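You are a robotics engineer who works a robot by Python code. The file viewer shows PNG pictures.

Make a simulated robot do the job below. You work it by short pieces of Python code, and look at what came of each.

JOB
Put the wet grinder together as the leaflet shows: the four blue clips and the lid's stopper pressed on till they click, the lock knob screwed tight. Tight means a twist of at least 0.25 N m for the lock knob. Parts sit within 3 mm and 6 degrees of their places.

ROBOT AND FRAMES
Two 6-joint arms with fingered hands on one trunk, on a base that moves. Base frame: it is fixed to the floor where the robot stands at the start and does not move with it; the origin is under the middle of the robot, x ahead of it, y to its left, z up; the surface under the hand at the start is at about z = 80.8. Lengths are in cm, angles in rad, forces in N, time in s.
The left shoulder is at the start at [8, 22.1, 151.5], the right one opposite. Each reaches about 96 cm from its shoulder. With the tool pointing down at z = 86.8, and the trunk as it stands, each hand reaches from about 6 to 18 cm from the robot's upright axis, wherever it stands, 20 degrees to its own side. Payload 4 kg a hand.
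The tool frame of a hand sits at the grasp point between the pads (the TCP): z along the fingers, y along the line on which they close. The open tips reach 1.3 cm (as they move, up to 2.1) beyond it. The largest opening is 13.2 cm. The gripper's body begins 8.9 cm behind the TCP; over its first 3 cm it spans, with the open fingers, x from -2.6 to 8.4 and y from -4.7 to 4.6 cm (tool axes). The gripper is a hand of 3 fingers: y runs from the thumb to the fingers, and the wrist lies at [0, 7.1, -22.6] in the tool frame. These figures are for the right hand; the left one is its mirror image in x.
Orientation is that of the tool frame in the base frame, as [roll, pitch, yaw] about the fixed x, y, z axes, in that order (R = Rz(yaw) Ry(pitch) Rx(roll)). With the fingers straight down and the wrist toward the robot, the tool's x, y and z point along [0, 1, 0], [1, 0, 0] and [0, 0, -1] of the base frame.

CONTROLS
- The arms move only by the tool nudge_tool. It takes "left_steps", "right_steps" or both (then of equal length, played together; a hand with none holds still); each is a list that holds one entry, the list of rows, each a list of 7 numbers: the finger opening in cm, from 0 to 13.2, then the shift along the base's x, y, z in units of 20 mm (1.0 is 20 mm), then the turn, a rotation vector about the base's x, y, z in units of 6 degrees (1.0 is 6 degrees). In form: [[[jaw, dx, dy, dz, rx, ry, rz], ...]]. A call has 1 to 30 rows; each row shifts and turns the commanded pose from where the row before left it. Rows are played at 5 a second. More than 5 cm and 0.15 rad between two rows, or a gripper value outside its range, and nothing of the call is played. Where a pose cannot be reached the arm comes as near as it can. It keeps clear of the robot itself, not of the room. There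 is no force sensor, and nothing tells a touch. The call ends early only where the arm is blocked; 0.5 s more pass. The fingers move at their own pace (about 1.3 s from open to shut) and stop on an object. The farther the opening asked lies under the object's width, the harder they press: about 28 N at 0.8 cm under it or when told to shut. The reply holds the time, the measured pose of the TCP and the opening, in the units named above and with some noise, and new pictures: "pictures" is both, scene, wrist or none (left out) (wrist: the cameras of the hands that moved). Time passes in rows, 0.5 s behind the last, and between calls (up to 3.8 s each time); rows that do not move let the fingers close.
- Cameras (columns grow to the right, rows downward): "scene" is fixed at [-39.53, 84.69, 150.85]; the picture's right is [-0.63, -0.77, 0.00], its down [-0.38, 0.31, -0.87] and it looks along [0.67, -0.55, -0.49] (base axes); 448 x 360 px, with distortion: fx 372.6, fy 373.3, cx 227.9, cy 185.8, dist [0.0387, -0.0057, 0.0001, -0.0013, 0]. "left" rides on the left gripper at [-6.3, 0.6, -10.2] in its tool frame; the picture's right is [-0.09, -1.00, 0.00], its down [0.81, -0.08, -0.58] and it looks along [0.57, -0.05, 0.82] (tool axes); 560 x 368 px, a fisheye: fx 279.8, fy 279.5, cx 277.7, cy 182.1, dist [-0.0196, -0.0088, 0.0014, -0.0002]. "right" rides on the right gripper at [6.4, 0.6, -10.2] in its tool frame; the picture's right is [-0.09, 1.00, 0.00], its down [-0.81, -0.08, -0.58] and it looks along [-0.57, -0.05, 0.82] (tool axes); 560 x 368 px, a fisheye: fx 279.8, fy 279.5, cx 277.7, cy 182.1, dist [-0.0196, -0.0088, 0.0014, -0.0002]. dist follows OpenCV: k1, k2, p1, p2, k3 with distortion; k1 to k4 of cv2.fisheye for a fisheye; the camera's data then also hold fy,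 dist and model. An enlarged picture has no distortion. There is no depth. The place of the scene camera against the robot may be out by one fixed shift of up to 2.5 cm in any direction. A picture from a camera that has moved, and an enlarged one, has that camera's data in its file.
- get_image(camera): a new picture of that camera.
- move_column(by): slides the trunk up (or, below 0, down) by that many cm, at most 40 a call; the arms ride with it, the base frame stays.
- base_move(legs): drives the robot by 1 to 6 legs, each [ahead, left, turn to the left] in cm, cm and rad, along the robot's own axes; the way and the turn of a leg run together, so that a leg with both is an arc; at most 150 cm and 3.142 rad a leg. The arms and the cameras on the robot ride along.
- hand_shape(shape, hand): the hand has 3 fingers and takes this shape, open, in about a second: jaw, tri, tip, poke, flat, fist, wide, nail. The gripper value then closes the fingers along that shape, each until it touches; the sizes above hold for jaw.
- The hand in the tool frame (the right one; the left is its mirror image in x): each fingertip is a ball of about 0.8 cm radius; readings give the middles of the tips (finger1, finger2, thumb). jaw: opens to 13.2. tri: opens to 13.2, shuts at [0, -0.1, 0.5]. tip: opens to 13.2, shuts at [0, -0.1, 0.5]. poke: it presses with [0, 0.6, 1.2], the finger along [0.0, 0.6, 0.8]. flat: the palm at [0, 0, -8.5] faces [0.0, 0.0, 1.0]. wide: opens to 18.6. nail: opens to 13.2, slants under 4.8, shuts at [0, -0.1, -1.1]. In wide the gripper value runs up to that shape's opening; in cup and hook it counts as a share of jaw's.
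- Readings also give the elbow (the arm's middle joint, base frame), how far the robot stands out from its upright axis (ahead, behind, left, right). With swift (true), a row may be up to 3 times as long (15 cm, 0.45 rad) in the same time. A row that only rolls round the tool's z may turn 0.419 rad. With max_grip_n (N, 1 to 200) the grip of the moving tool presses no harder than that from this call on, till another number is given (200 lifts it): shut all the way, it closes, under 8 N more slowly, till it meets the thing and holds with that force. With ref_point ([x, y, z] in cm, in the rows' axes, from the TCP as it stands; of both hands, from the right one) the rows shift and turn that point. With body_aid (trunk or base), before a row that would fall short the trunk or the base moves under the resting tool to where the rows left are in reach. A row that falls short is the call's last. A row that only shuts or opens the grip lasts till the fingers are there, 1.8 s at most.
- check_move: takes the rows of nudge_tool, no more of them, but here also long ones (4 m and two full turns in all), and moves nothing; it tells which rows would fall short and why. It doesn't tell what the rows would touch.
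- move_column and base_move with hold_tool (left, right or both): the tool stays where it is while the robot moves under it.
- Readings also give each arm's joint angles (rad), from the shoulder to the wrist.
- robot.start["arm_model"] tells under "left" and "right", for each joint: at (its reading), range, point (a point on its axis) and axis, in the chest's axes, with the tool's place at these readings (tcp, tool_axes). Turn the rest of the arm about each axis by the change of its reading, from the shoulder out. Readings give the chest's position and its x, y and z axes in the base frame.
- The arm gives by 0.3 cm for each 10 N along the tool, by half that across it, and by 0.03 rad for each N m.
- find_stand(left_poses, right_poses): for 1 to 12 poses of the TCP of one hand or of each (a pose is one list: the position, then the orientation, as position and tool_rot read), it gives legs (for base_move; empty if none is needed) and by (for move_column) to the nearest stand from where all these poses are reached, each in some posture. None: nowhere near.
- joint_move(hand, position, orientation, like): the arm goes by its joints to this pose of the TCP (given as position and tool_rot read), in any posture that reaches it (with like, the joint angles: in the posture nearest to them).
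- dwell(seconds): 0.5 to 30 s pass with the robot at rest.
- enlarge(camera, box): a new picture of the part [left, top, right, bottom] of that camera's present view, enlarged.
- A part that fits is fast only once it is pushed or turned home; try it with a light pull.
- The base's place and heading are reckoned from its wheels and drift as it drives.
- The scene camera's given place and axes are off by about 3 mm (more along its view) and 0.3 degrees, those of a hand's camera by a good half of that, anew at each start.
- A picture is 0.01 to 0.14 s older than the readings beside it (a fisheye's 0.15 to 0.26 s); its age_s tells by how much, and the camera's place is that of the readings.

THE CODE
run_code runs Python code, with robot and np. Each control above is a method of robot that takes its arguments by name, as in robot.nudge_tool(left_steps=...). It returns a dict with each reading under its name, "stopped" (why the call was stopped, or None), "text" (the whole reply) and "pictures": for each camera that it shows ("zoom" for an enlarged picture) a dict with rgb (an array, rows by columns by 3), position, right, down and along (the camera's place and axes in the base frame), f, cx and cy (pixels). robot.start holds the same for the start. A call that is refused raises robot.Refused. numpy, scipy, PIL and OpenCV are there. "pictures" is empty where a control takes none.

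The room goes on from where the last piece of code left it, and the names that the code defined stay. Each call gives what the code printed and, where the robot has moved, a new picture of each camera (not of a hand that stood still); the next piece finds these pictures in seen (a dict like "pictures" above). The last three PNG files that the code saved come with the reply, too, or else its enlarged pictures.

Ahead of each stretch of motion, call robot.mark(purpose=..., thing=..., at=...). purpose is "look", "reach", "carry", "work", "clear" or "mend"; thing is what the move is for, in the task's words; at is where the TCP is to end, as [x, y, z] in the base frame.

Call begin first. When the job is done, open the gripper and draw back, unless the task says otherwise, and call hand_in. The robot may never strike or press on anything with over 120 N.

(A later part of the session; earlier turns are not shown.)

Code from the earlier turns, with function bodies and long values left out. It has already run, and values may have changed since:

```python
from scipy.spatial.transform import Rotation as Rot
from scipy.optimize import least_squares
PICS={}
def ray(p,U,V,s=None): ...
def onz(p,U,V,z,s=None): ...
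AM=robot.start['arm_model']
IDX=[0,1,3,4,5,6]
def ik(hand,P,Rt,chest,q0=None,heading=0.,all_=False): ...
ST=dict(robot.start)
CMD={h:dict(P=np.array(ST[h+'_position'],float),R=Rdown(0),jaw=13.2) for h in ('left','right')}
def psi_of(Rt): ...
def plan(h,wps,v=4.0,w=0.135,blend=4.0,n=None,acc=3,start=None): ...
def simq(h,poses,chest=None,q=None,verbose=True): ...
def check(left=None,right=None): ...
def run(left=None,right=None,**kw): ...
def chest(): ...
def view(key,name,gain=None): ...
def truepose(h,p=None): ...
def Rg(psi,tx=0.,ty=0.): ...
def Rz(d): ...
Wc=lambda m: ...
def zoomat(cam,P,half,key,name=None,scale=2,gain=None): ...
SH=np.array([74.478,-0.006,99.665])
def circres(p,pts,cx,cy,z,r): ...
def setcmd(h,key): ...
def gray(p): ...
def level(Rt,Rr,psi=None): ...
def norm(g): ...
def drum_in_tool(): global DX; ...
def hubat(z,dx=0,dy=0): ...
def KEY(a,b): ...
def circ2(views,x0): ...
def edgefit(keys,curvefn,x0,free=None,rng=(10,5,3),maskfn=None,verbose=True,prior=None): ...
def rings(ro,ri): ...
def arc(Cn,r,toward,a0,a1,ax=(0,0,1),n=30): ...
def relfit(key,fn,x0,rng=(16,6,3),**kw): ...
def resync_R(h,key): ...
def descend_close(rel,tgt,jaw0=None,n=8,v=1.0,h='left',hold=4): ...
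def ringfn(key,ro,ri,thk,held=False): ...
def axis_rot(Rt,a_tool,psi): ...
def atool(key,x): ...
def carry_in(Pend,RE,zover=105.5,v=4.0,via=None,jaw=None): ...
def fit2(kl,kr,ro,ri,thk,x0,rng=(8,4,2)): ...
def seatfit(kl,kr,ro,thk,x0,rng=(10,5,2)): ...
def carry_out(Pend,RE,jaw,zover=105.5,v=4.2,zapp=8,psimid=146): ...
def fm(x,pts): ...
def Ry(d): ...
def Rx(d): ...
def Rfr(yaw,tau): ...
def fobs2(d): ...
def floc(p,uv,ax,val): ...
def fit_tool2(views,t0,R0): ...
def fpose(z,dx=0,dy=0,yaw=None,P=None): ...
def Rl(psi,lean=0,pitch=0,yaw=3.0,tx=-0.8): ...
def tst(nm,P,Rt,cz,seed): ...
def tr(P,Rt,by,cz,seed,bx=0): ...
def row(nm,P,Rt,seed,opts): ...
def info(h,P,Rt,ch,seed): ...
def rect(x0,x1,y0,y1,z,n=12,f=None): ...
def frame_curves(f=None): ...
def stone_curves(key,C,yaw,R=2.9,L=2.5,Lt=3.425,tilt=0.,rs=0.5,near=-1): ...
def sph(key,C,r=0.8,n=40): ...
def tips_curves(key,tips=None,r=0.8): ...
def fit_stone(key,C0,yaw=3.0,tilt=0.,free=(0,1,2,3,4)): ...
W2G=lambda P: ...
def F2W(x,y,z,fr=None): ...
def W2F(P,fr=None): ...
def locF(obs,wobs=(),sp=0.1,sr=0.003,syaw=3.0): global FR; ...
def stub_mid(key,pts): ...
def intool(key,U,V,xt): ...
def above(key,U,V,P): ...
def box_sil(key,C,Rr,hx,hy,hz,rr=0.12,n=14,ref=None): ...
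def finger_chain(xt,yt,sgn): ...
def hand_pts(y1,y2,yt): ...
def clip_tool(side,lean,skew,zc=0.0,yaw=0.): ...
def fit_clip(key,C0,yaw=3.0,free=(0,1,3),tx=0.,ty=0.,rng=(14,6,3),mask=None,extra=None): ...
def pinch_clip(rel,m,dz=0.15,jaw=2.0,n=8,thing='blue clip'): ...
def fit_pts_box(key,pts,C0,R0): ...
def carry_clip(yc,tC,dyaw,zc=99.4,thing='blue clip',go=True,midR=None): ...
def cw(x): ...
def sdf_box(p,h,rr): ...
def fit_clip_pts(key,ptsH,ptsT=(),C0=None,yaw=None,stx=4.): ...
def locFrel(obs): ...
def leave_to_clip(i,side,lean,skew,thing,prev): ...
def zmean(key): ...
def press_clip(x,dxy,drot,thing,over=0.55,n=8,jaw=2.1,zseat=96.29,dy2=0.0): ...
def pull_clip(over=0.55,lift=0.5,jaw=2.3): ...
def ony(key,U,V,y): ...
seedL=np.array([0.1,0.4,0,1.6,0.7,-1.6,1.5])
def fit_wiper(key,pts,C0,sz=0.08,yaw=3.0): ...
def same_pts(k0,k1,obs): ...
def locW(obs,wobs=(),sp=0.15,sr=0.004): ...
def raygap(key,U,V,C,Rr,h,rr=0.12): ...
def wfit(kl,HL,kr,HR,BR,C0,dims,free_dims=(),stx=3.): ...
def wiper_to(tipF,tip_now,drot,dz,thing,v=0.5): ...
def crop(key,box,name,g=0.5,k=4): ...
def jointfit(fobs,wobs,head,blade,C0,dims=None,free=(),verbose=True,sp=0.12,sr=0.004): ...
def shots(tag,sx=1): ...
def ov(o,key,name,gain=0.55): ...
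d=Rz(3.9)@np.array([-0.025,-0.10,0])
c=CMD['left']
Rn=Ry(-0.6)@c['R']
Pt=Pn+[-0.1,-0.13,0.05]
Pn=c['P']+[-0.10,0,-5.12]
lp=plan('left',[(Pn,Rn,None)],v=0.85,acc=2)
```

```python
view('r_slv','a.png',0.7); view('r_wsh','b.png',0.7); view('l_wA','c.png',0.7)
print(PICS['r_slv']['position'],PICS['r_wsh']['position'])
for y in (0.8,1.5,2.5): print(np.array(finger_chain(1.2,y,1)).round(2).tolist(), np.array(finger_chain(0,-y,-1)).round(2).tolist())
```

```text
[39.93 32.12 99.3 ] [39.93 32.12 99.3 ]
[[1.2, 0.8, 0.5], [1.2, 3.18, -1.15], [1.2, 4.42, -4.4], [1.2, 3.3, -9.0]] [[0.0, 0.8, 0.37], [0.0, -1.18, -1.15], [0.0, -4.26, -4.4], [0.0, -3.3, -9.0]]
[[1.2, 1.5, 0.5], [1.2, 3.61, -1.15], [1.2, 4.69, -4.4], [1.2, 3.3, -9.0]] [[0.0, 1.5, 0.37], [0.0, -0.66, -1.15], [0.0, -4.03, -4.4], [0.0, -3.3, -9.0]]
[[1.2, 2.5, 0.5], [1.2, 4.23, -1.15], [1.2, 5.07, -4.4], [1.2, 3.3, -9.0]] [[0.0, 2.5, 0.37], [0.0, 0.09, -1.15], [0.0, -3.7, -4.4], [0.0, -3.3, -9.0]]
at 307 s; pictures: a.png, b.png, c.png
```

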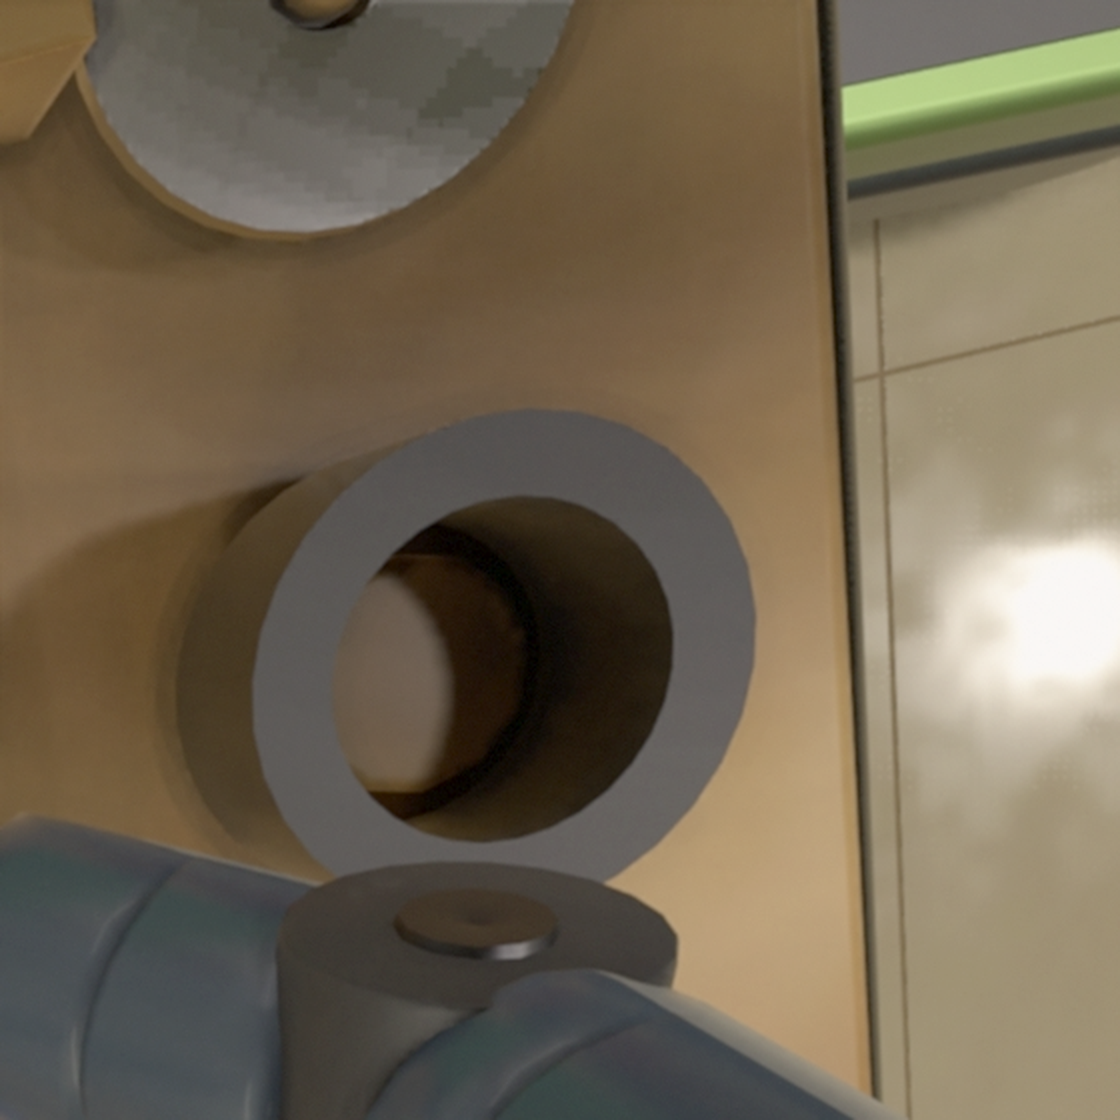

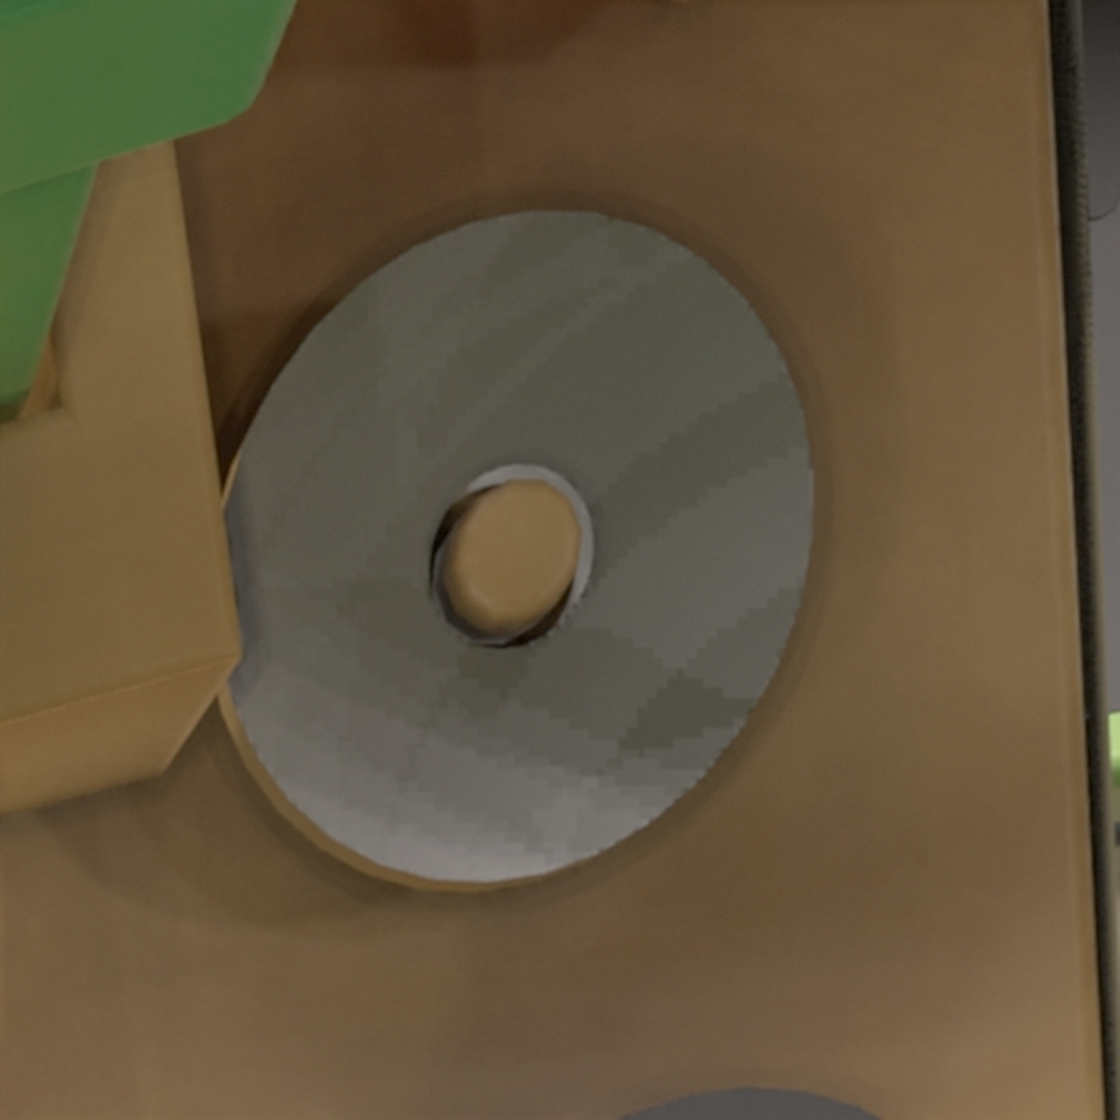

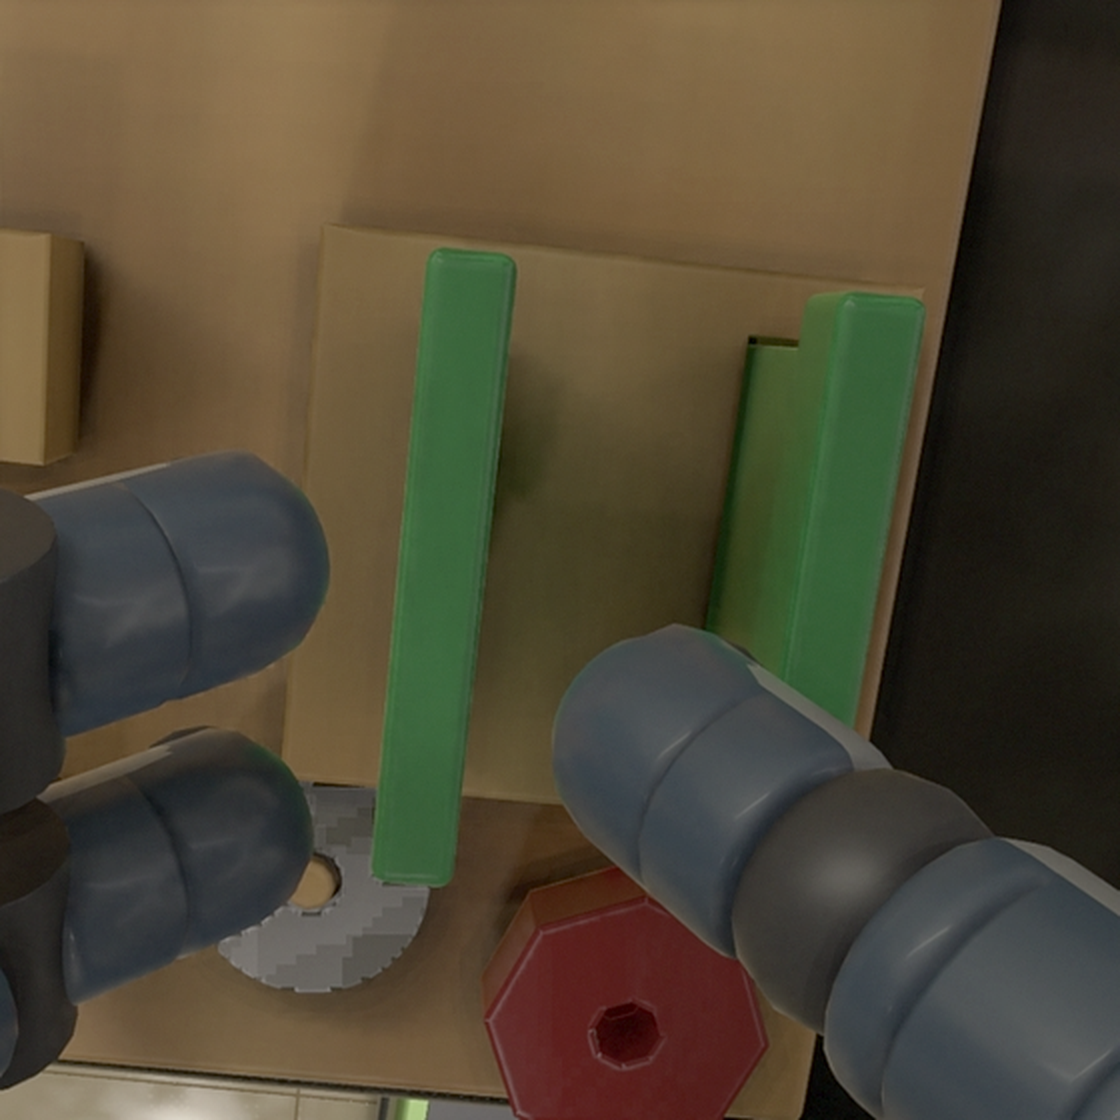

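```python
ch=chest(); print(ch)
rngL=np.array(AM['left']['range'])[IDX]
def margin(h,q):
    r=np.array(AM[h]['range'])[IDX]; return np.minimum(q[IDX]-r[:,0],r[:,1]-q[IDX]).min()
for nm,P in (('sleeve',[35,33,85]),('sleeve hover',[35,33,89]),('washer',[35.26,28.64,83]),('knob',[34.13,24.19,83.4]),('shaft',[74.48,0,98.5]),('shaft hi',[74.48,0,104])):
    s=np.array(seedL,float); o=[]
    for ps in list(range(150,300,10)):
        q,e=ik('left',np.array(P,float),Rg(ps),ch,q0=s); s=q; o.append('%d:%s'%(ps,'%.2f'%margin('left',q) if e<0.05 else 'X'))
    s=np.array(seedL,float)
    for ps in list(range(140,30,-10)):
        q,e=ik('left',np.array(P,float),Rg(ps),ch,q0=s); s=q; o.insert(0,'%d:%s'%(ps,'%.2f'%margin('left',q) if e<0.05 else 'X'))
    print(nm,' '.join(o))
qR=np.array(ST['right_joint angles']); print(qR)
for nm,P in (('knob',[34.13,24.19,83.4]),('shaft',[74.48,0,98.5])):
    s=qR.copy(); o=[]
    for ps in list(range(170,330,10)):
        q,e=ik('right',np.array(P,float),Rg(ps),ch,q0=s); s=q; o.append('%d:%s'%(ps,'%.2f'%margin('right',q) if e<0.05 else 'X'))
    s=qR.copy()
    for ps in list(range(160,30,-10)):
        q,e=ik('right',np.array(P,float),Rg(ps),ch,q0=s); s=q; o.insert(0,'%d:%s'%(ps,'%.2f'%margin('right',q) if e<0.05 else 'X'))
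    print('R',nm,' '.join(o))
```

```text
[  0.48  -0.06 141.1 ]
sleeve 40:X 50:X 60:X 70:X 80:X 90:X 100:X 110:0.09 120:0.20 130:0.31 140:0.43 150:0.46 160:0.44 170:0.42 180:0.41 190:0.19 200:X 210:X 220:X 230:X 240:X 250:X 260:X 270:X 280:X 290:X
sleeve hover 40:X 50:X 60:X 70:X 80:X 90:X 100:X 110:X 120:0.11 130:0.22 140:0.33 150:0.36 160:0.34 170:0.32 180:0.30 190:0.16 200:X 210:X 220:X 230:X 240:X 250:X 260:X 270:X 280:X 290:X
washer 40:X 50:X 60:X 70:X 80:X 90:0.01 100:0.11 110:0.22 120:0.33 130:0.45 140:0.50 150:0.48 160:0.46 170:0.45 180:0.25 190:X 200:X 210:X 220:X 230:X 240:X 250:X 260:X 270:X 280:X 290:X
knob 40:X 50:X 60:X 70:X 80:X 90:0.09 100:0.19 110:0.31 120:0.43 130:0.46 140:0.44 150:0.42 160:0.41 170:0.29 180:0.01 190:X 200:X 210:X 220:X 230:X 240:X 250:X 260:X 270:X 280:X 290:X
shaft 40:X 50:X 60:X 70:X 80:X 90:0.52 100:0.63 110:0.69 120:0.70 130:0.51 140:0.32 150:0.11 160:X 170:X 180:X 190:X 200:X 210:X 220:X 230:X 240:X 250:X 260:X 270:X 280:X 290:X
shaft hi 40:X 50:X 60:X 70:0.25 80:0.39 90:0.44 100:0.51 110:0.57 120:0.63 130:0.46 140:0.27 150:0.09 160:X 170:X 180:X 190:X 200:X 210:X 220:X 230:X 240:X 250:X 260:X 270:X 280:X 290:X
[-0.105  0.742  0.     1.566 -0.197 -1.632 -2.911]
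R knob 40:X 50:X 60:X 70:X 80:X 90:X 100:X 110:0.03 120:0.09 130:0.16 140:0.24 150:0.33 160:0.42 170:0.52 180:0.62 190:0.69 200:0.71 210:0.55 220:0.34 230:0.11 240:X 250:X 260:X 270:X 280:X 290:X 300:X 310:X 320:0.42
R shaft 40:X 50:X 60:X 70:X 80:X 90:X 100:X 110:X 120:0.28 130:0.55 140:0.65 150:0.72 160:0.65 170:0.45 180:0.25 190:0.04 200:X 210:X 220:X 230:X 240:X 250:X 260:X 270:X 280:X 290:X 300:X 310:X 320:X
at 307 s; pictures: none, as the robot has not moved
```

```python
def tri(obs):
    A=np.zeros((3,3)); b=np.zeros(3)
    for k,U,V in obs:
        o,d=ray(PICS[k],U,V); d=d/np.linalg.norm(d); M=np.eye(3)-np.outer(d,d); A+=M; b+=M@o
    P=np.linalg.solve(A,b); return P,[float(np.linalg.norm(np.cross(P-ray(PICS[k],U,V)[0],ray(PICS[k],U,V)[1]/np.linalg.norm(ray(PICS[k],U,V)[1]))).round(2)) for k,U,V in obs]
print('knob vertex +y',tri([('l_wB',315,971),('l_wBg',335,869),('l_wA',485,1020)]))
print('knob vertex -y',tri([('l_wB',624,995),('l_wBg',624,890),('l_wA',767,1043)]))
print('block +x-y',tri([('l_wB',742,182),('l_wBg',739,156),('l_wA',922,290)]))
print('block +x+y',tri([('l_wB',62,113),('l_wBg',85,95),('l_wA',325,226)]))
for k,U,V in [('l_wB',670,772),('l_wBg',666,698),('l_wA',284,783)]: print('block',onz(PICS[k],U,V,83.89))
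kv=np.array([onz(PICS['l_knob_b'],U,V,83.6) for U,V in [(590,225),(330,296),(217,511),(305,726),(537,831),(783,766),(904,566),(830,339)]]); kc=kv.mean(0); print(kc,np.linalg.norm(kv-kc,axis=1).round(2),np.degrees(np.arctan2(*(kv-kc)[:,1::-1].T)).round(0))
for (U,V),i in (((355,184),1),((820,220),7)):
    o,d=ray(PICS['l_knob_b'],U,V); t=np.linalg.lstsq(d[:2,None],kv[i,:2]-o[:2],rcond=None)[0][0]; print('bottom',o+t*d)
print('board corner',onz(PICS['l_wB'],693,1058,81.43))
print('washer',onz(PICS['l_wA'],308,881,82.6), onz(PICS['r_wsh'],512,555,82.6), tri([('l_wA',308,881),('r_wsh',512,555)]))
```

```text
knob vertex +y (array([34.241, 26.093, 83.96 ]), [0.02, 0.01, 0.01])
knob vertex -y (array([34.421, 22.38 , 83.902]), [0.0, 0.02, 0.01])
block +x-y (array([43.826, 22.693, 84.332]), [0.07, 0.05, 0.02])
block +x+y (array([43.48 , 29.364, 84.458]), [0.09, 0.06, 0.03])
block [37.37  22.305 83.89 ]
block [37.231 22.301 83.89 ]
block [36.964 29.048 83.89 ]
[34.165 24.233 83.6  ] [1.9  1.91 1.9  1.9  1.9  1.91 1.9  1.91] [   3.   48.   93.  137. -177. -132.  -87.  -42.]
bottom [35.446 25.659 82.084]
bottom [35.567 22.979 82.007]
board corner [32.256 20.987 81.43 ]
washer [35.301 28.621 82.6  ] [35.215 28.76  82.6  ] (array([35.058, 28.632, 81.965]), [0.03, 0.03])
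at 307 s; pictures: none, as the robot has not moved
```

```python
c=CMD['left']
RS=Rg(148,-0.8)
SL=np.array([35.0,33.0,84.8])
HS=SL+[0,0,3.6]-RS@np.array([0,-0.17,0])
l1=[(c['P'],c['R'],1.5),(c['P'],c['R'],1.5),(c['P']+[0.05,0,0.3],c['R'],1.6)]
st=dict(P=l1[-1][0],R=c['R'],jaw=1.6)
l2=plan('left',[(c['P']+[0.6,0,6.8],None,None),([64.5,7,106.5],Rz(15)@Ry(4)@c['R'],2.5),([52,21,101],Rg(138,-0.8),4.0),([38,30.5,92],RS,None),(HS,None,None)],v=4.0,blend=3,start=st)
simq('left',l1+l2)
A=np.array([q[0] for q in l2]); rad=np.hypot(A[:,0]-SH[0],A[:,1]-SH[1]); print(np.c_[A,rad].round(1))
def clear_drum(lp,h='left'):
    m=[]
    for P,Rt,j in lp:
        b=9
        for nm,t,p,r in hand_pts(0.8+j/2,0.8+j/2,0.9+j/2):
            w=P+Rt@p; rad=np.hypot(w[0]-SH[0],w[1]-SH[1]); b=min(b,np.hypot(max(10.78-rad,rad-11.2,0),max(w[2]-102,0))-r)
        m.append(b)
    return np.round(m,1)
print(clear_drum(l1+l2)); check(left=l1+l2)
```

```text
left rows 20 max ik err 0.00 at 3 
 min [-0.292 -0.314  1.311  0.472 -1.738  1.934] 
 max [ 0.617  0.633  2.24   0.623 -1.453  2.514] 
 end [ 0.617 -0.314  2.188  0.623 -1.573  2.066]
[[ 68.9  -0.3  98.9   5.6]
 [ 69.1  -0.2 101.5   5.4]
 [ 68.4   1.1 104.3   6.2]
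 [ 66.4   4.1 105.5   9. ]
 [ 64.2   7.2 106.1  12.5]
 [ 61.7  10.1 105.3  16.3]
 [ 59.2  13.  104.2  20. ]
 [ 56.6  15.8 103.   23.8]
 [ 54.1  18.7 101.9  27.6]
 [ 51.4  21.3 100.6  31.3]
 [ 48.6  23.3  98.8  34.9]
 [ 45.7  25.3  96.9  38.3]
 [ 42.8  27.3  95.1  41.8]
 [ 39.8  29.2  93.2  45.3]
 [ 37.2  31.2  91.   48.6]
 [ 35.6  32.5  89.3  50.6]
 [ 34.9  33.1  88.4  51.6]]
[0.5 0.5 0.5 0.9 2.  2.5 2.1 2.7 3.2 5.3 7.9 9.  9.  9.  9.  9.  9.  9.  9.  9. ]
every row is in reach
left fingertips at the last pose, as now bent (base frame): [[34.5, 34.5, 87.9], [33.1, 32.5, 87.9], [35.5, 32.4, 88.0]]
at 307 s; pictures: scene
```

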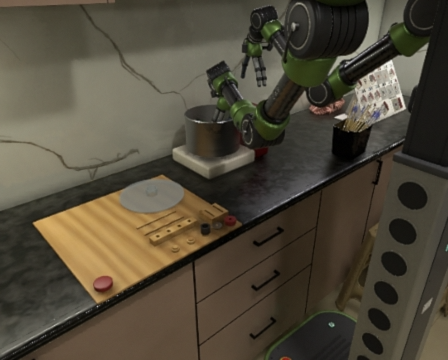

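```python
robot.mark(purpose='clear',thing='second green wiper',at=[68.4,1.1,104.3])
run(left=l1)
robot.mark(purpose='reach',thing='black sleeve',at=[34.9,33.1,84.9])
run(left=l2)
zoomat('right',F2W(0,0,95.8),11,'r_aft2','a.png',scale=2,gain=0.6)
zoomat('left',SL,3,'l_sl','b.png',scale=2,gain=0.7)
zoomat('left',[35.5,27.5,83],7,'l_slw','c.png',scale=2,gain=0.7)
```

```text
left P [68.69 -0.39 97.64] err [-0.06  -0.124  0.111] psi 96.1 roterr(deg) [ 0.24 -0.01  0.38] w 1.52 q [-0.304  0.585  1.342  0.508 -1.468  1.96 ] t 308.4 stopped None
left P [34.76 32.99 88.41] err [-0.096 -0.1    0.008] psi 147.9 roterr(deg) [ 0.06 -0.13 -0.1 ] w 3.86 q [ 0.607 -0.33   2.211  0.621 -1.567  2.072] t 312.2 stopped None
at 312 s; pictures: scene, left, a.png, b.png, c.png
```

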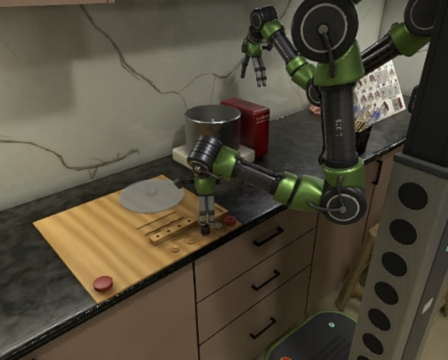

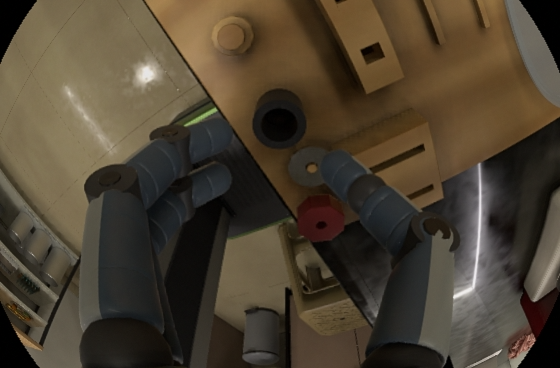

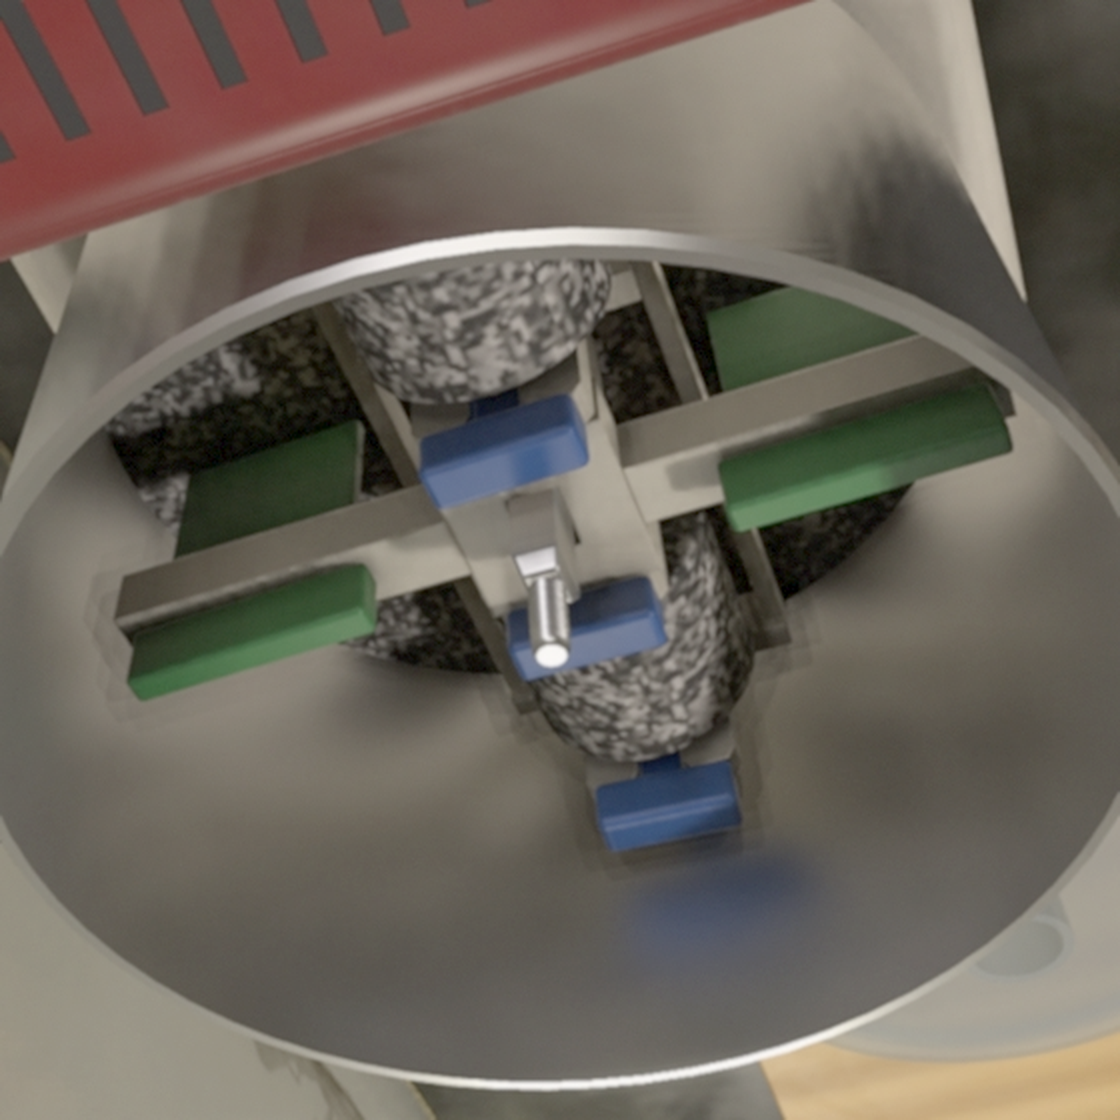

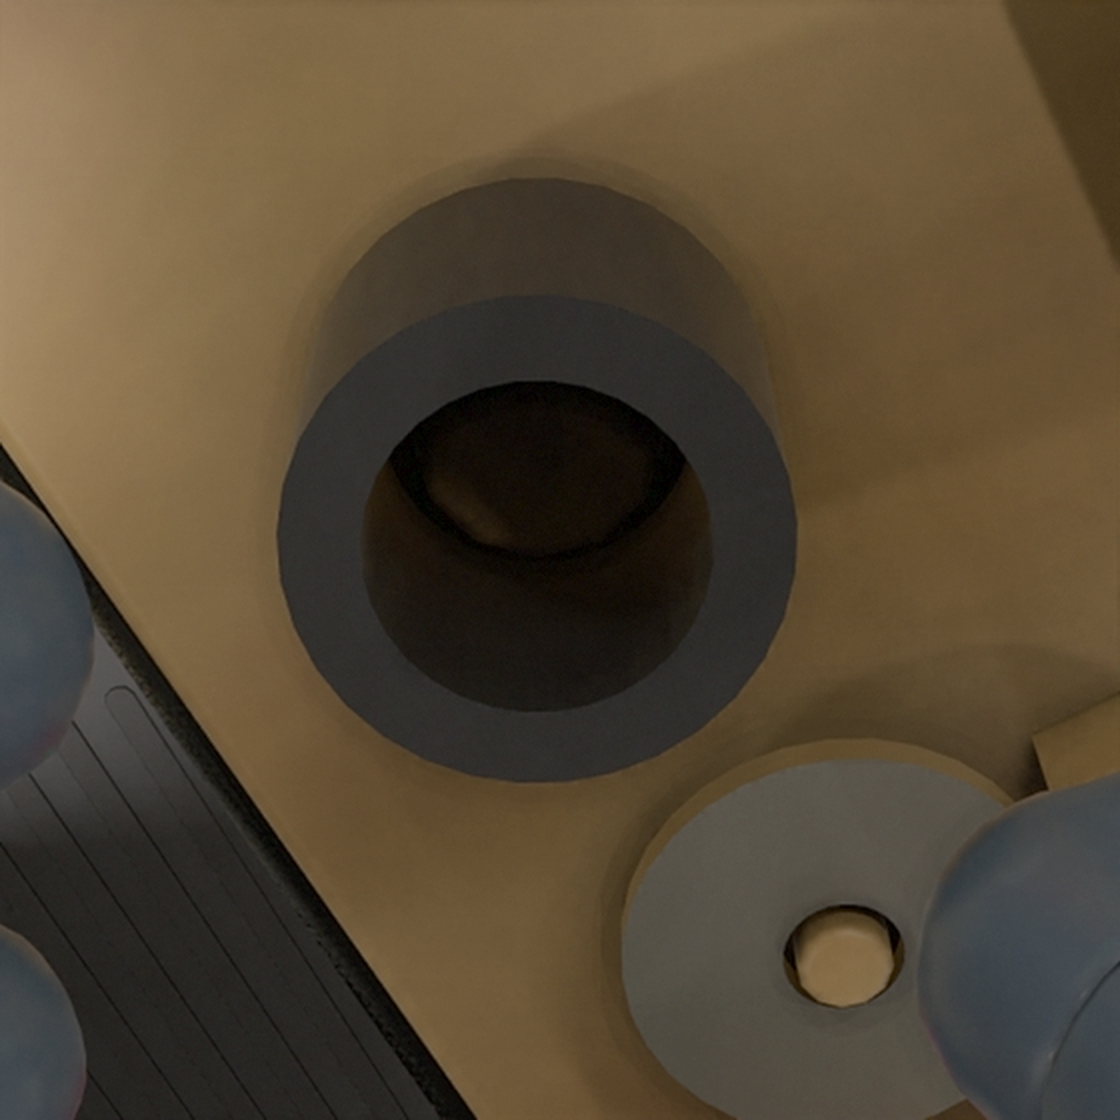

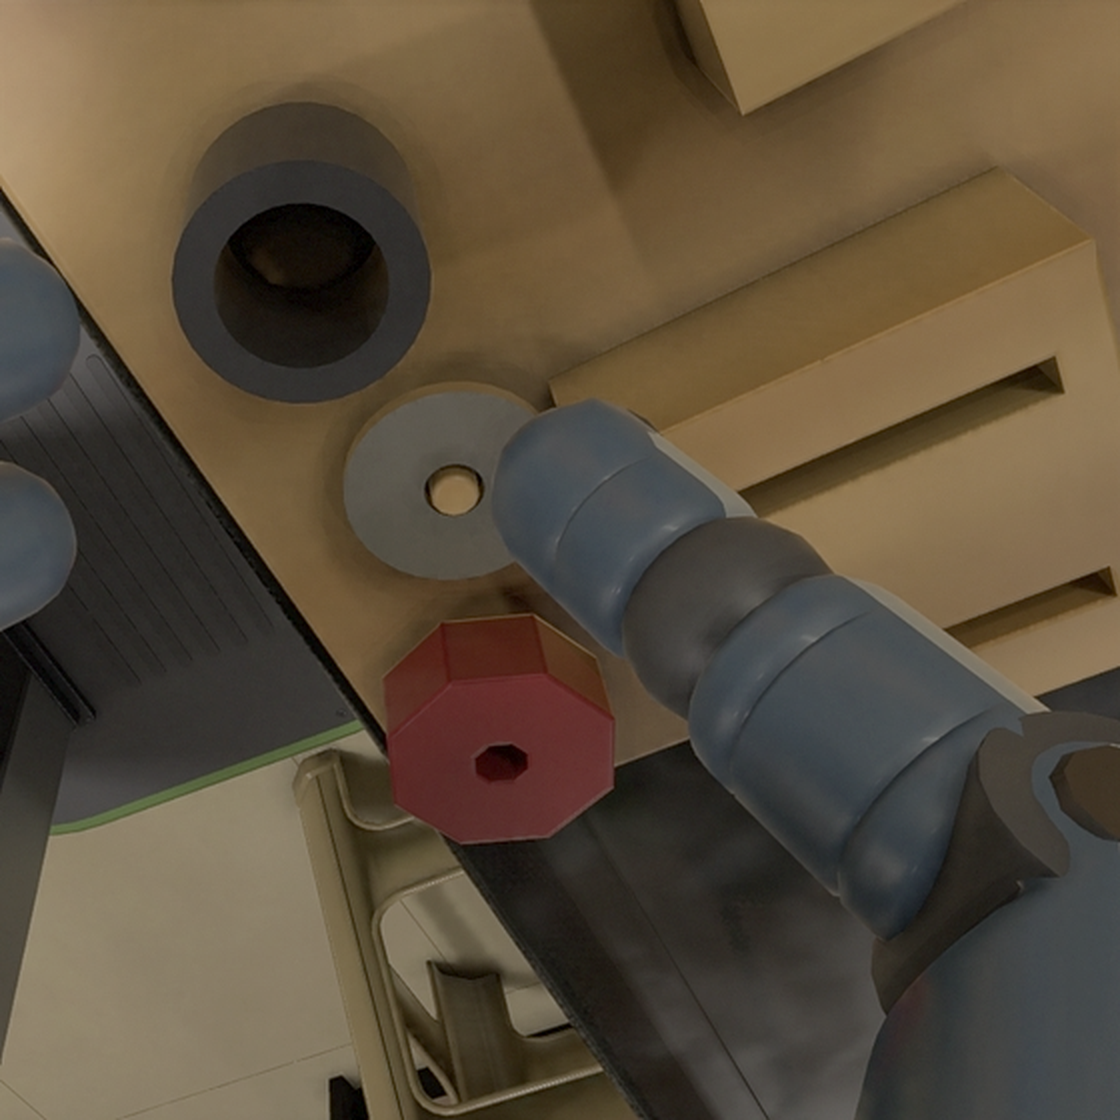

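```python
print('cam',PICS['l_sl']['position'])
print('knob',tri([('l_slw',501,762),('l_knob_b',560,538)]),tri([('l_slw',501,762),('l_wA',626,1034)]))
print('washer',tri([('l_slw',454,490),('l_wA',308,881)]),tri([('l_slw',454,490),('r_wsh',512,555)]))
print('sleeve',tri([('l_sl',537,543),('r_slv',503,668)]))
print('block top',tri([('l_slw',1093,241),('l_wB',62,113)]),tri([('l_slw',1093,241),('l_wA',325,226)]))
print('block bottom',onz(PICS['l_slw'],549,380,81.43),onz(PICS['l_slw'],998,166,81.43))
def cfit(key,pts,z):
    Q=np.array([onz(PICS[key],U,V,z) for U,V in pts])[:,:2]
    s=least_squares(lambda x:np.linalg.norm(Q-x[:2],axis=1)-x[2],np.r_[Q.mean(0),1]); return s.x.round(3),np.abs(s.fun).max().round(3)
so=[(277,540),(537,295),(797,525),(530,782),(350,365),(725,365),(715,715),(350,712)]; si=[(363,540),(537,381),(712,530),(535,712)]
for z in (84.4,84.8,85.2): print(z,cfit('l_sl',so,z),cfit('l_sl',si,z),cfit('r_slv',[(253,700),(540,408),(755,620),(680,820),(330,505)],z))
for z in (82.2,82.5,82.8): print('bottom',z,cfit('l_sl',[(318,340),(380,245),(455,192),(535,178),(620,192),(700,248),(752,320)],z))
for z in (82.3,82.6,82.9): print('washer',z,cfit('l_sl',[(622,945),(665,850),(750,782),(850,760),(950,783),(660,1060)],z),cfit('l_sl',[(783,957),(845,905),(904,952),(843,1008)],z),cfit('r_wsh',[(560,210),(814,500),(470,882),(720,760),(300,350)],z))
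```

```text
cam [37.55 38.46 98.6 ]
knob (array([34.055, 24.236, 83.443]), [0.02, 0.02]) (array([34.025, 24.122, 83.325]), [0.02, 0.02])
washer (array([35.204, 28.616, 82.43 ]), [0.04, 0.04]) (array([35.227, 28.776, 82.706]), [0.02, 0.02])
sleeve (array([34.971, 33.179, 84.437]), [0.02, 0.02])
block top (array([43.446, 29.449, 83.987]), [0.11, 0.11]) (array([43.428, 29.376, 83.908]), [0.05, 0.05])
block bottom [36.977 29.115 81.43 ] [43.359 29.446 81.43 ]
84.4 (array([34.953, 33.128,  1.503]), np.float64(0.015)) (array([34.958, 33.116,  1.013]), np.float64(0.003)) (array([34.953, 33.198,  1.483]), np.float64(0.003))
84.8 (array([35.031, 33.279,  1.46 ]), np.float64(0.014)) (array([35.036, 33.268,  0.985]), np.float64(0.003)) (array([35.088, 33.176,  1.443]), np.float64(0.003))
85.2 (array([35.11 , 33.431,  1.418]), np.float64(0.014)) (array([35.114, 33.42 ,  0.956]), np.float64(0.003)) (array([35.224, 33.153,  1.404]), np.float64(0.003))
bottom 82.2 (array([34.966, 33.156,  1.469]), np.float64(0.019))
bottom 82.5 (array([35.016, 33.254,  1.442]), np.float64(0.018))
bottom 82.8 (array([35.067, 33.352,  1.415]), np.float64(0.018))
washer 82.3 (array([35.119, 28.546,  1.58 ]), np.float64(0.019)) (array([35.141, 28.516,  0.441]), np.float64(0.001)) (array([35.128, 28.713,  1.604]), np.float64(0.006))
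washer 82.6 (array([35.168, 28.729,  1.551]), np.float64(0.019)) (array([35.189, 28.699,  0.433]), np.float64(0.001)) (array([35.214, 28.777,  1.576]), np.float64(0.006))
washer 82.9 (array([35.216, 28.912,  1.522]), np.float64(0.019)) (array([35.237, 28.883,  0.425]), np.float64(0.001)) (array([35.3  , 28.84 ,  1.548]), np.float64(0.006))
at 312 s; pictures: none, as the robot has not moved
```

```python
P0,R0=truepose('left',PICS['l_sl']); print(P0)
SLc=np.array([34.965,33.145,84.45]); rel=SLc-P0; print(rel)
descend_close(rel,[0,-0.17,0.05],n=8,v=1.0)
zoomat('left',SLc,3,'l_slg','b.png',scale=2,gain=0.6)
```

```text
[34.626 32.91  88.366]
[ 0.339  0.235 -3.916]
left P [34.95 33.35 84.56] err [-0.101 -0.065  0.021] psi 147.9 roterr(deg) [ 0.16 -0.06 -0.1 ] w 2.0 q [ 0.614 -0.333  2.103  0.625 -1.48   2.   ] t 315.7 stopped None
[[-1.21, 1.53, 0.51], [1.21, 1.9, 0.5], [0.0, -2.01, 0.32]]
at 316 s; pictures: scene, left, b.png
```

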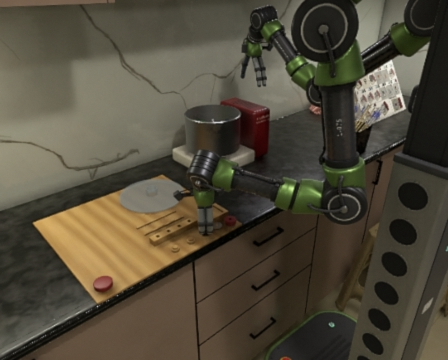

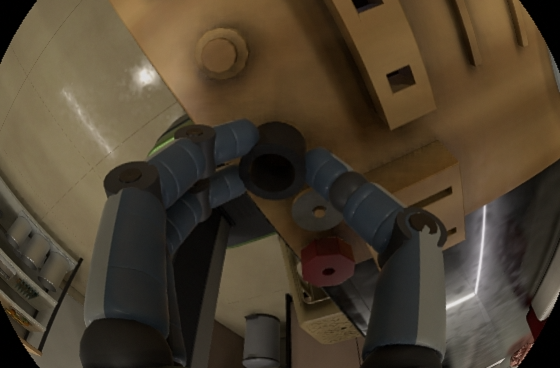

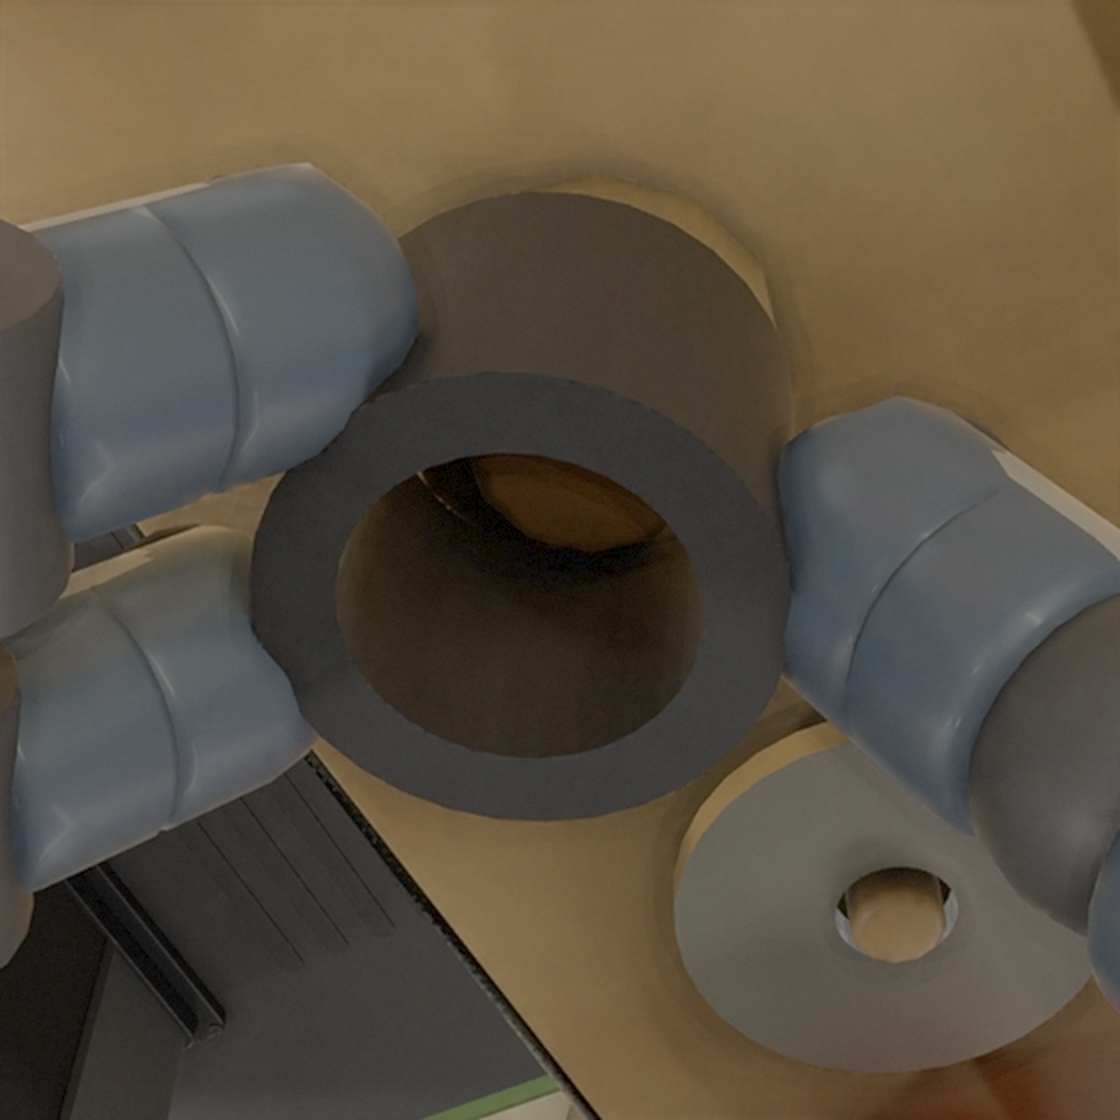

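```python
def cylfit(obs,C0,priors=None,free_h=None,st=5.):
    """obs: (key,U,V,radius,depth below top); x=[C(3),tx,ty]"""
    def f(x):
        n=Rx(x[3])@Ry(x[4])@np.array([0,0,1.]); r=[]
        for k,U,V,rad,dep in obs:
            if dep=='h': dep=x[5]
            o,d=ray(PICS[k],U,V); c=x[:3]-n*dep; t=(c-o)@n/(d@n); r.append(np.linalg.norm(o+t*d-c)-rad)
        return np.r_[np.array(r)/0.01,x[3:5]/st]
    x0=np.r_[C0,0,0] if free_h is None else np.r_[C0,0,0,free_h]
    s=least_squares(f,x0,x_scale=([.1,.1,.1,1,1,.1])[:len(x0)]); sd=np.sqrt(np.diag(np.linalg.pinv(s.jac.T@s.jac)))
    print('C',s.x[:3].round(3),'tilt',s.x[3:].round(2),'sd',sd.round(2),'res',(s.fun[:-2]*0.01).round(2)); return s.x
k='l_sl'
obs=[(k,U,V,1.5,0) for U,V in [(277,540),(537,295),(797,525),(530,782)]]+[(k,U,V,1.01,0) for U,V in si]+[(k,U,V,1.5,'h') for U,V in [(318,340),(380,245),(455,192),(535,178),(620,192),(700,248),(752,320)]]
xs=cylfit(obs,SLc,free_h=2.4,st=0.3)
k='l_slg'
obs=[(k,U,V,1.5,0) for U,V in [(251,590),(500,371),(791,600),(540,821),(700,440),(420,795),(700,768),(290,470)]]+[(k,U,V,1.01,0) for U,V in [(337,600),(510,453),(703,608),(530,758)]]+[(k,U,V,1.5,xs[5]) for U,V in [(410,234),(470,204),(545,193),(620,202),(700,240),(755,297)]]
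xg=cylfit(obs,SLc)
P0,R0=truepose('left',PICS['l_slg']); print('top in tool',R0.T@(xg[:3]-P0))
```

```text
C [34.945 33.1   84.347] tilt [-0.14  0.23  2.26] sd [0.01 0.01 0.04 0.24 0.2  0.05] res [ 0.01 -0.    0.   -0.01  0.    0.01  0.01  0.01 -0.   -0.02  0.01  0.01  0.01 -0.02 -0.01]
C [34.71  33.133 84.7  ] tilt [-0.89 -4.48] sd [0.01 0.01 0.02 0.22 0.25] res [ 0.01  0.    0.01  0.01 -0.   -0.01 -0.03 -0.01  0.01  0.    0.01  0.02 -0.01 -0.   -0.    0.    0.01 -0.  ]
top in tool [0.279 0.067 0.002]
at 316 s; pictures: none, as the robot has not moved
```

```python
c=CMD['left']; tS=R0.T@(xg[:3]-P0); nS=R0.T@(Rx(xg[3])@Ry(xg[4])@np.array([0,0,1.]))
def upright(Rt,n_tool):
    n=Rt@n_tool; ax=np.cross(n,[0,0,1.]); return Rot.from_rotvec(ax/np.linalg.norm(ax)*np.arcsin(np.linalg.norm(ax))).as_matrix()@Rt
RE=upright(Rz(-3)@c['R'],nS); print(psi_of(RE),RE[:,2])
Pend=np.array([SH[0],SH[1],100.75])-RE@tS+[0.1,0.12,0]
l1=[(c['P']+[0,0,z],c['R'],0.0) for z in (0.4,1.1,2.2)]
l2=plan('left',[(c['P']+[0.5,-0.3,5],None,None),([46,26,97],None,None),([58.5,16,107],RE,None),([Pend[0]-1.0,Pend[1]+1.0,107],None,None),([Pend[0],Pend[1],104.5],None,None),(Pend,None,None)],v=4.0,blend=3,start=dict(P=l1[-1][0],R=c['R'],jaw=0.0))
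simq('left',l1+l2); A=np.array([q[0] for q in l2]); rad=np.hypot(A[:,0]-SH[0],A[:,1]-SH[1]); print(np.c_[A,rad].round(1)); print(clear_drum([(P,R,2.0) for P,R,j in l2])); check(left=l1+l2)
```

```text
144.92651112025112 [-0.086  0.03  -0.996]
left rows 22 max ik err 0.00 at 17 
 min [-0.28  -0.317  0.897  0.218 -1.791  2.009] 
 max [ 0.617  0.9    2.22   0.625 -1.213  2.834] 
 end [-0.28   0.884  0.897  0.224 -1.213  2.803]
[[ 35.3  33.3  88.   51.4]
 [ 36.2  32.6  90.   50.3]
 [ 38.9  30.8  91.9  47.1]
 [ 41.6  29.   93.8  43.9]
 [ 44.3  27.2  95.8  40.6]
 [ 46.9  25.3  97.7  37.4]
 [ 49.4  23.3  99.7  34.2]
 [ 51.9  21.3 101.7  31. ]
 [ 54.4  19.3 103.7  27.8]
 [ 56.9  17.3 105.7  24.6]
 [ 59.5  15.  106.9  21.2]
 [ 62.2  12.4 107.   17.5]
 [ 64.9   9.8 107.   13.7]
 [ 67.7   7.2 107.    9.9]
 [ 70.4   4.6 107.    6.1]
 [ 73.1   2.  107.    2.4]
 [ 74.7   0.4 104.5   0.5]
 [ 74.8   0.3 102.    0.4]
 [ 74.8   0.3 100.7   0.4]]
[9.  9.  9.  9.  9.  9.  9.  9.  9.  9.  7.9 5.4 3.6 3.9 4.5 6.8 6.8 5.3 4.7]
every row is in reach
left fingertips at the last pose, as now bent (base frame): [[74.0, 2.1, 100.3], [72.4, 0.3, 100.4], [76.2, -1.0, 100.1]]
at 316 s; pictures: scene
```

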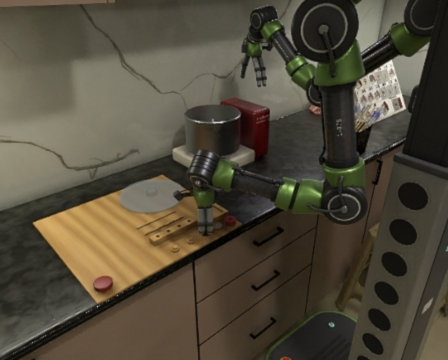

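```python
l2=plan('left',[(c['P']+[0.5,-0.3,5],None,None),([46,26,97],None,None),([58.5,16,107],RE,None),([Pend[0]-1.0,Pend[1]+1.0,106.5],None,None),([Pend[0],Pend[1],104.0],None,None)],v=4.0,blend=3,start=dict(P=l1[-1][0],R=c['R'],jaw=0.0))
l2+=[(np.array([Pend[0],Pend[1],z]),RE,0.0) for z in (102.8,101.6,Pend[2])]
robot.mark(purpose='carry',thing='black sleeve',at=[Pend[0],Pend[1],98.0])
run(left=l1+l2)
zoomat('right',[SH[0],SH[1],98.5],3.6,'r_hS','a.png',scale=2,gain=0.55)
zoomat('left',[SH[0],SH[1],99.5],3.2,'l_hS','b.png',scale=2,gain=0.55)
```

```text
left P [ 74.64   0.04 100.81] err [-0.152 -0.265  0.071] psi 145.2 roterr(deg) [0.13 0.18 0.27] w 2.04 q [-0.29   0.866  0.951  0.211 -1.241  2.822] t 321.4 stopped None
at 321 s; pictures: scene, left, a.png, b.png
```

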